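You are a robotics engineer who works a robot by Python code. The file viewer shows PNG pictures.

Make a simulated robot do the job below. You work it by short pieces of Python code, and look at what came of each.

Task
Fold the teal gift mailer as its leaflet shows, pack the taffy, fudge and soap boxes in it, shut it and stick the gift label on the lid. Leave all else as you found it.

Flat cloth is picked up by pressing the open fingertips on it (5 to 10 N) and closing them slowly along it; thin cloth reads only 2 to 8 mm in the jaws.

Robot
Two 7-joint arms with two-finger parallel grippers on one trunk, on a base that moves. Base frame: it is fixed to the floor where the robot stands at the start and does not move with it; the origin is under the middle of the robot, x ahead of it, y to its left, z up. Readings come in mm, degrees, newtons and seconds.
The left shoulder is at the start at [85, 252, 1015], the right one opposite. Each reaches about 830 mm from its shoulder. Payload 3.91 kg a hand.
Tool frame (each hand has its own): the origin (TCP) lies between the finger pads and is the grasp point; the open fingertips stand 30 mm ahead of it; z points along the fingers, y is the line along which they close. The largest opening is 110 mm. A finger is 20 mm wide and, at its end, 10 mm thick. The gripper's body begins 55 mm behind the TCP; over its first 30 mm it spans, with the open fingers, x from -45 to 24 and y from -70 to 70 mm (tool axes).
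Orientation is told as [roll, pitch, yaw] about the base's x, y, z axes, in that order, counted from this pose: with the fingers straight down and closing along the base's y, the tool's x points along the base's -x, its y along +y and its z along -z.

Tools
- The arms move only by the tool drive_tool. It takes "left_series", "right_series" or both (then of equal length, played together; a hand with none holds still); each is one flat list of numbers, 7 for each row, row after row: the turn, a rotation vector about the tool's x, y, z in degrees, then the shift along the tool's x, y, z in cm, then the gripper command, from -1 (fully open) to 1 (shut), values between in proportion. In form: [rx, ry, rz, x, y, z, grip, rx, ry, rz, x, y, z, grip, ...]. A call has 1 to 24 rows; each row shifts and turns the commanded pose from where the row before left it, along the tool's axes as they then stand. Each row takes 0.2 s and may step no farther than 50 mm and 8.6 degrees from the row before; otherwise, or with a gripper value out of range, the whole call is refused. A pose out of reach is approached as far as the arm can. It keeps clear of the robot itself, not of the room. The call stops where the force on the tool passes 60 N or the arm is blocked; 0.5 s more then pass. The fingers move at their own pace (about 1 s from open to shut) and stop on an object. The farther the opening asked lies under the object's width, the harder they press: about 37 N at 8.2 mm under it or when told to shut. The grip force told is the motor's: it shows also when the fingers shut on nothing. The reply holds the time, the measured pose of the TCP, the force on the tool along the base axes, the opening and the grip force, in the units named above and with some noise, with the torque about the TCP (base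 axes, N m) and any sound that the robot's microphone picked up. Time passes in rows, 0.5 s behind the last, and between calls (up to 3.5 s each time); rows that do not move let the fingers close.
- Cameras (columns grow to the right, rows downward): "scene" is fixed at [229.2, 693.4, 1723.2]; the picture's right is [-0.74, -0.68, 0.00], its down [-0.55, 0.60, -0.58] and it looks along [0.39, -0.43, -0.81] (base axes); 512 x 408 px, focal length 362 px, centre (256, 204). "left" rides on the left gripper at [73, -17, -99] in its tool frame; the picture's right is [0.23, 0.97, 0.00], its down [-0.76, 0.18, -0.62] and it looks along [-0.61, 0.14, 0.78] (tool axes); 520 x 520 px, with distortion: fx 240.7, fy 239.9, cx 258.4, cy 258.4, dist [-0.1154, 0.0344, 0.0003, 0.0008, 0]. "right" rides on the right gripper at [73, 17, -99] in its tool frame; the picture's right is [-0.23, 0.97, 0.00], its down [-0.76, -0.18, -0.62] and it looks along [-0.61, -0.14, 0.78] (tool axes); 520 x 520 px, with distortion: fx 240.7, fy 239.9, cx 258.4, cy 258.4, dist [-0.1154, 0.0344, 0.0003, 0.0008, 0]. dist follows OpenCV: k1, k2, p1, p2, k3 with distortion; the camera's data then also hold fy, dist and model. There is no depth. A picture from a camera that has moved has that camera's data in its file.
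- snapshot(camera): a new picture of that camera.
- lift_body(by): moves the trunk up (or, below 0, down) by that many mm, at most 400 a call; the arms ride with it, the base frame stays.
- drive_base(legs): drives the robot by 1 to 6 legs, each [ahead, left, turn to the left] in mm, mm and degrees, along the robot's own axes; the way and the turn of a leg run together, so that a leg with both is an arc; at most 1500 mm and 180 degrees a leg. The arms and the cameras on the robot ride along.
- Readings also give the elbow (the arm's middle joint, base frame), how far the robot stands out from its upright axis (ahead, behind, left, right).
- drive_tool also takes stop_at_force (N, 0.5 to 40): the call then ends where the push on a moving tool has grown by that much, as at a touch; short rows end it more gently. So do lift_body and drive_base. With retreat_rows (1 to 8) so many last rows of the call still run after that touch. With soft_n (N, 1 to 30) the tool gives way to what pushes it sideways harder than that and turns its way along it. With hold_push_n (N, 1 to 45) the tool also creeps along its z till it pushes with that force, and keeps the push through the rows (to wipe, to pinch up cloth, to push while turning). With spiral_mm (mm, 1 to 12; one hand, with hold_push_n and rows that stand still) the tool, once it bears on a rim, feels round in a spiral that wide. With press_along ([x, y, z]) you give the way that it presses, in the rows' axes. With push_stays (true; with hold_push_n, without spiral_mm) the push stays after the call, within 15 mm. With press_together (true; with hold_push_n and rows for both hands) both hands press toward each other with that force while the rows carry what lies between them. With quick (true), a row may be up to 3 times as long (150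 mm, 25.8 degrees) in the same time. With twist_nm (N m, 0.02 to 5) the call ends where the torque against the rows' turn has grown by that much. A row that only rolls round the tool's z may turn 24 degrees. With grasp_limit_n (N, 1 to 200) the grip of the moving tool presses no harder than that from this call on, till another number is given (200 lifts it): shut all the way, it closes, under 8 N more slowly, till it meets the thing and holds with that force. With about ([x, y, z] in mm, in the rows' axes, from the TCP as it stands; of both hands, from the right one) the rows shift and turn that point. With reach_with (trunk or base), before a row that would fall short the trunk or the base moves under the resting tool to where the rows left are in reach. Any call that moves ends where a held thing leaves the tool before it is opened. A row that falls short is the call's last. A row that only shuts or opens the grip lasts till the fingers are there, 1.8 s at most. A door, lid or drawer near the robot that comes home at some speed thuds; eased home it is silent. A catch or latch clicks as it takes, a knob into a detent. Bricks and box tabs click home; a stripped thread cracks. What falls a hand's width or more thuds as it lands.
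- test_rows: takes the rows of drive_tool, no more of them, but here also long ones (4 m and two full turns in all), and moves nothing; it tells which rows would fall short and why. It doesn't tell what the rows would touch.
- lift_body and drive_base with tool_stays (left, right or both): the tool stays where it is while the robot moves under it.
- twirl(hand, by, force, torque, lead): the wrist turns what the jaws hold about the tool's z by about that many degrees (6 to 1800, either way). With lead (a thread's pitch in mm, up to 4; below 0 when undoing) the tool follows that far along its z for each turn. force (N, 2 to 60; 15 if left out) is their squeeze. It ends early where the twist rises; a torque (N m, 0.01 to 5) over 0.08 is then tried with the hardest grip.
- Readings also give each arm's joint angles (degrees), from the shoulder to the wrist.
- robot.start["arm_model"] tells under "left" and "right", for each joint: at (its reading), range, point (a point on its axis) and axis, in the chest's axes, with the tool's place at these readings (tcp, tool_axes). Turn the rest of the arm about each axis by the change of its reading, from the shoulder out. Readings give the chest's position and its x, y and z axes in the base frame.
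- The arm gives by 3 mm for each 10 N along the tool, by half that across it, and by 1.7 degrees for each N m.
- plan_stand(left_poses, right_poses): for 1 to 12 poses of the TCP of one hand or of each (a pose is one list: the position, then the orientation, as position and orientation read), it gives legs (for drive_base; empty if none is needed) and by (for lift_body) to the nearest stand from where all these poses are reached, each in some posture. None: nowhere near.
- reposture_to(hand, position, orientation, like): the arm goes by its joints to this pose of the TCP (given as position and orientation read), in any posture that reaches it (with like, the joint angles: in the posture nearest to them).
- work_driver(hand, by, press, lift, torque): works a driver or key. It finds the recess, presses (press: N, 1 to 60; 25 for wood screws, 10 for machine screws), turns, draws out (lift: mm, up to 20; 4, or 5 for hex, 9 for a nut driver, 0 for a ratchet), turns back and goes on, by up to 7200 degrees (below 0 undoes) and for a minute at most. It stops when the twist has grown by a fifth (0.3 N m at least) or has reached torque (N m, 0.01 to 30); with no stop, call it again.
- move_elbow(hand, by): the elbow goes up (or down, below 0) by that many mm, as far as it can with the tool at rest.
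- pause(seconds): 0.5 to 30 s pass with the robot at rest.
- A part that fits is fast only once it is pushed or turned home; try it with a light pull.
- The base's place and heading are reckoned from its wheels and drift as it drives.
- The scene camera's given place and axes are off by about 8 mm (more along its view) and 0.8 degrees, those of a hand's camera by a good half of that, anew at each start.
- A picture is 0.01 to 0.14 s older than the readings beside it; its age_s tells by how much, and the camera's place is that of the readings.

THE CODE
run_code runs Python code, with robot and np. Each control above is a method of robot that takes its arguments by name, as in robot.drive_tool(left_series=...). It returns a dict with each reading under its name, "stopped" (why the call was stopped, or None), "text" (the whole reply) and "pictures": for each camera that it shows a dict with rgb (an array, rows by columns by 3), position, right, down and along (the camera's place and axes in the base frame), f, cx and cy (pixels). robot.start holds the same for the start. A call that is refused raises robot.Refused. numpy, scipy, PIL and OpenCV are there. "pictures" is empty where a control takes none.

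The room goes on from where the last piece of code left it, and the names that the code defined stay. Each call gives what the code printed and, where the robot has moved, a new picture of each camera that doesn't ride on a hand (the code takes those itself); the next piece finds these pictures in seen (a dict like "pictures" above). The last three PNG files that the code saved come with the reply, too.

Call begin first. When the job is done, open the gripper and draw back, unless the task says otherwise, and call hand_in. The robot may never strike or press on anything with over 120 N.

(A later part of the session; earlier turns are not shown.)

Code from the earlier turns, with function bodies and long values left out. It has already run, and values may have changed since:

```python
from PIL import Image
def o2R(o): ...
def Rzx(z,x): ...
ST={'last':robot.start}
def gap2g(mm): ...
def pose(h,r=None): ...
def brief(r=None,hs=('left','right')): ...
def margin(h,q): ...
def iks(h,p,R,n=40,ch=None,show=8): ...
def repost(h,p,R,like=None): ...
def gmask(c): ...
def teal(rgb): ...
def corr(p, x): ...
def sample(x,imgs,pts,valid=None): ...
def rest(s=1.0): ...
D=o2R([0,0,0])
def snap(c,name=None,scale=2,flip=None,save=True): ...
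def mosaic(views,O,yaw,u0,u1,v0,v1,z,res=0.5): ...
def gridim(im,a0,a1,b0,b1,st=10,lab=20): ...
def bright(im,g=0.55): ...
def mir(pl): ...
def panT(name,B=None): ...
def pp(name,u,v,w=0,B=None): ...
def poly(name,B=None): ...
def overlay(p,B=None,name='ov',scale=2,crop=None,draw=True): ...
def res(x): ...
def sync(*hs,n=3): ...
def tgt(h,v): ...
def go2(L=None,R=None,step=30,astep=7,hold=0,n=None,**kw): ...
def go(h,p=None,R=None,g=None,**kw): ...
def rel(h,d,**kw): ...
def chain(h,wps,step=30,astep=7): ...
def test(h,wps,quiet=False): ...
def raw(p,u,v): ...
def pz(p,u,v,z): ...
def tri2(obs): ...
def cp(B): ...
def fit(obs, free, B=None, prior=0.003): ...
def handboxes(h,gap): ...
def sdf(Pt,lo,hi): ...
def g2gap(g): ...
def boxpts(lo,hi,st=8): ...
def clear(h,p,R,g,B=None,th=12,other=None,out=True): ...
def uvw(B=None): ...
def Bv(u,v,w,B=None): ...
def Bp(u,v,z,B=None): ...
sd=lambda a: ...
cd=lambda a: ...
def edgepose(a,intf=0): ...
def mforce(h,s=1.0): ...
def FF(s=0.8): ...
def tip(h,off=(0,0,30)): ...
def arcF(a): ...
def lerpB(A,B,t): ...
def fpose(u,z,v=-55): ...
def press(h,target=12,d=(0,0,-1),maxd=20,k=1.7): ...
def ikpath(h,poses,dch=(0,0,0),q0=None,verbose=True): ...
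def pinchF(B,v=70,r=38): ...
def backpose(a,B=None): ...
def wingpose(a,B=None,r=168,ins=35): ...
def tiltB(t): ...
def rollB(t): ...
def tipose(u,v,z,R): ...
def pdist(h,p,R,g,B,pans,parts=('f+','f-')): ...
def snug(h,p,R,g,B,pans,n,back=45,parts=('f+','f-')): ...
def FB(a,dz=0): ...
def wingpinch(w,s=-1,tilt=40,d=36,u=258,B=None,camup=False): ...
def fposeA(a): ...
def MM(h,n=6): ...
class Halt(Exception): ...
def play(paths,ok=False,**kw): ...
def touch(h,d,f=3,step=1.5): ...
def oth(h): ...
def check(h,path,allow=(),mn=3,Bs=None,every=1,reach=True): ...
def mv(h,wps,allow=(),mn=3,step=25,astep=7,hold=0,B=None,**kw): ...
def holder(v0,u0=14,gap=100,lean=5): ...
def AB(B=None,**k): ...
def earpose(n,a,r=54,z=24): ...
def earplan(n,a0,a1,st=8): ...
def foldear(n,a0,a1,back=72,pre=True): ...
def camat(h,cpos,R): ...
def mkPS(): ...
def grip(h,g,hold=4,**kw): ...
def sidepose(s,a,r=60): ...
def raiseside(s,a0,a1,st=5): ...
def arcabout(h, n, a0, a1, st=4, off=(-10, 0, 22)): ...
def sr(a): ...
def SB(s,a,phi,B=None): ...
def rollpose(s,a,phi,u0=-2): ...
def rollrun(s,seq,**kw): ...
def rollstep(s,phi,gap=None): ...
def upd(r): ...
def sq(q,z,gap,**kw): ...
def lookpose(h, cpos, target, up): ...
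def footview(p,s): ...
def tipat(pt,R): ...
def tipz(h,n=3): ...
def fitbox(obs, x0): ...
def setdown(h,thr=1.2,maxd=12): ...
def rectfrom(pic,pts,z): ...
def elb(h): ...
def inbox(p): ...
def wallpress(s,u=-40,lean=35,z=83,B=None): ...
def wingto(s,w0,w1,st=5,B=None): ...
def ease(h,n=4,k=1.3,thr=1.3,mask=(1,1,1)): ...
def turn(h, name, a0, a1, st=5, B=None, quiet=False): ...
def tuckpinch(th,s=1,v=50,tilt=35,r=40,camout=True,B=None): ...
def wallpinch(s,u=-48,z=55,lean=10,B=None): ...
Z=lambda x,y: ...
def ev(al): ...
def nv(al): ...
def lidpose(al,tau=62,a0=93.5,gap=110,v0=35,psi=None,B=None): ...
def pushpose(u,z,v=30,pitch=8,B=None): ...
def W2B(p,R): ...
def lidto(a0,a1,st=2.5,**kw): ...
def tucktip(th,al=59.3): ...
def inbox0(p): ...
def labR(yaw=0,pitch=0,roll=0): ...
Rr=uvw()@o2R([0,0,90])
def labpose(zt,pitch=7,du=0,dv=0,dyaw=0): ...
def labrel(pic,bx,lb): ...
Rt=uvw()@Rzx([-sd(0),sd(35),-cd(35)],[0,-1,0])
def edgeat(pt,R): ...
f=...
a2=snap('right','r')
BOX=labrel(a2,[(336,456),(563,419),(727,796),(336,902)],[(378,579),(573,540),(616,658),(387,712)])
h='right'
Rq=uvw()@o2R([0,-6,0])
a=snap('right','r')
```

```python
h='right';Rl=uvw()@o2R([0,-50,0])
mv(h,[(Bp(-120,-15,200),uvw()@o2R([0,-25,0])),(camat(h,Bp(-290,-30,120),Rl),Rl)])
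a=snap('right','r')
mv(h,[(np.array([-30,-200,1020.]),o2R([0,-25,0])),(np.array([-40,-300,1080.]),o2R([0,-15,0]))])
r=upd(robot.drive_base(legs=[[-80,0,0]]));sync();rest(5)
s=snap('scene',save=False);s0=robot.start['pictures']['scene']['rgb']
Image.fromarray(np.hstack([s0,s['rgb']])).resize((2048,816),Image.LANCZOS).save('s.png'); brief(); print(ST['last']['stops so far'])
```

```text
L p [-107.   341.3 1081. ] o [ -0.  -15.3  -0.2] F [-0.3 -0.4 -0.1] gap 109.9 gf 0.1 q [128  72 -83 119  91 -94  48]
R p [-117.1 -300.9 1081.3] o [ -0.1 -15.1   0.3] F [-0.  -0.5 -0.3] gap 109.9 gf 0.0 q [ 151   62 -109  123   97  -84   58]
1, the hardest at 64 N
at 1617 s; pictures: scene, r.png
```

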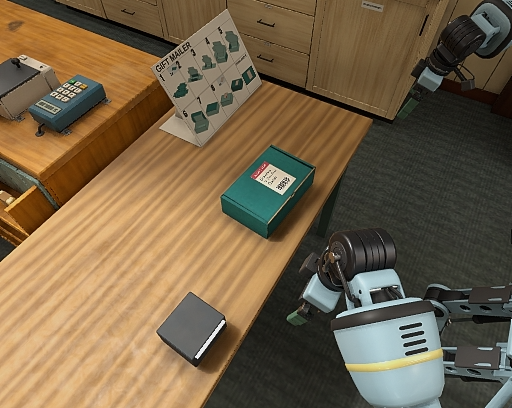

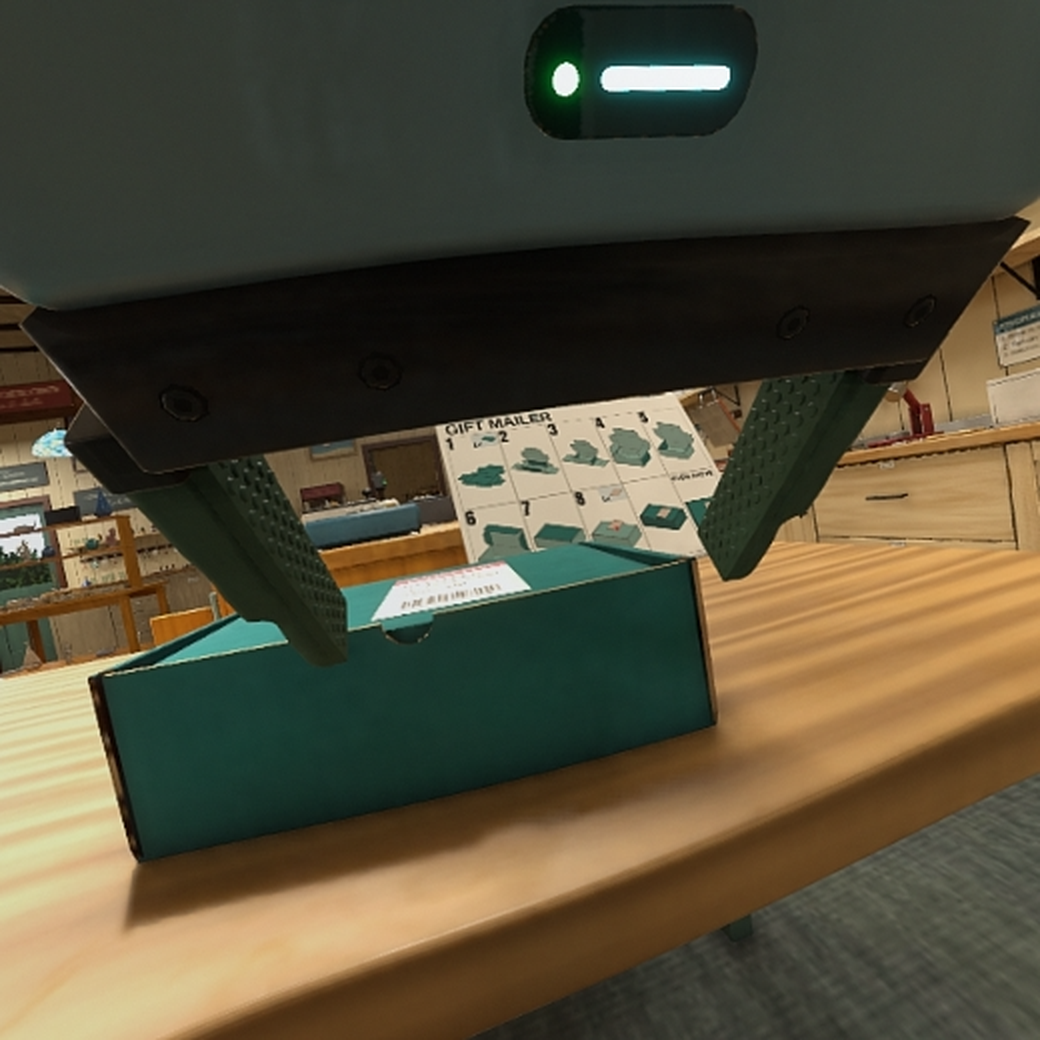

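```python
Image.fromarray(np.hstack([s0,s['rgb']])).resize((1536,612),Image.LANCZOS).save('cmp.png')
```

```text
at 1617 s; pictures: cmp.png
```

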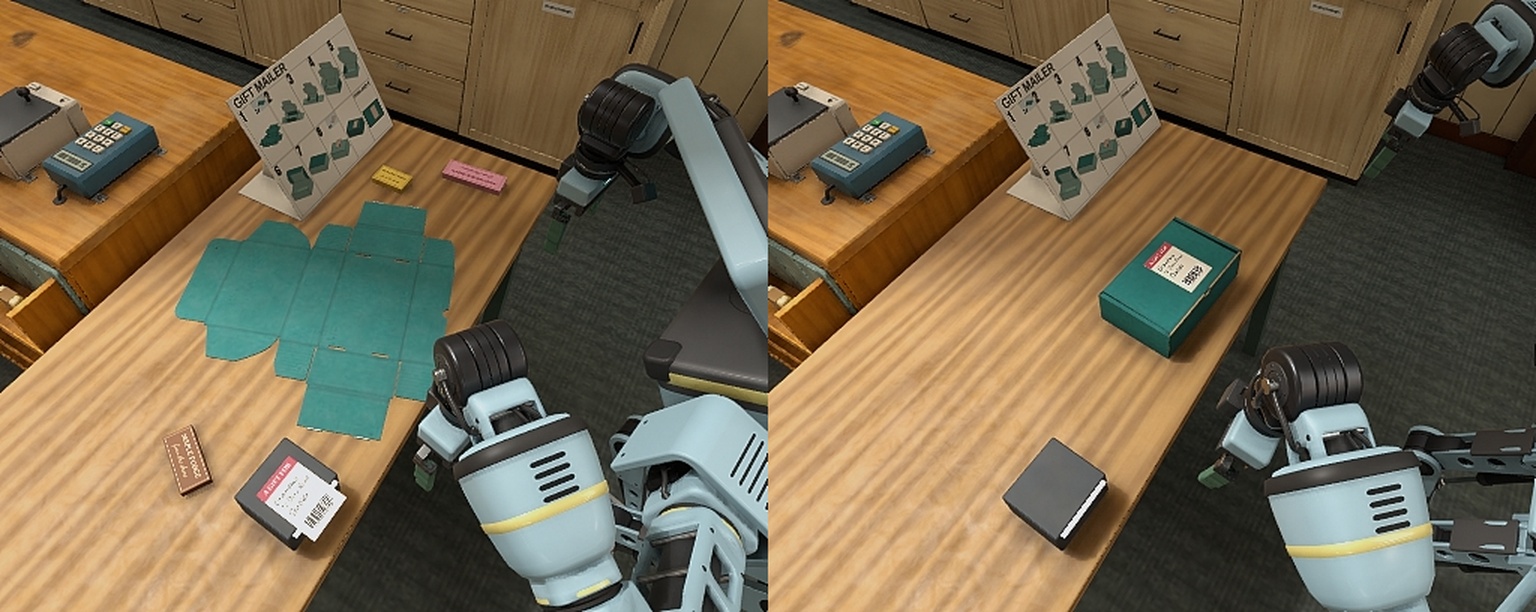

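Request:
hand_in()

```text
Handed in.
```

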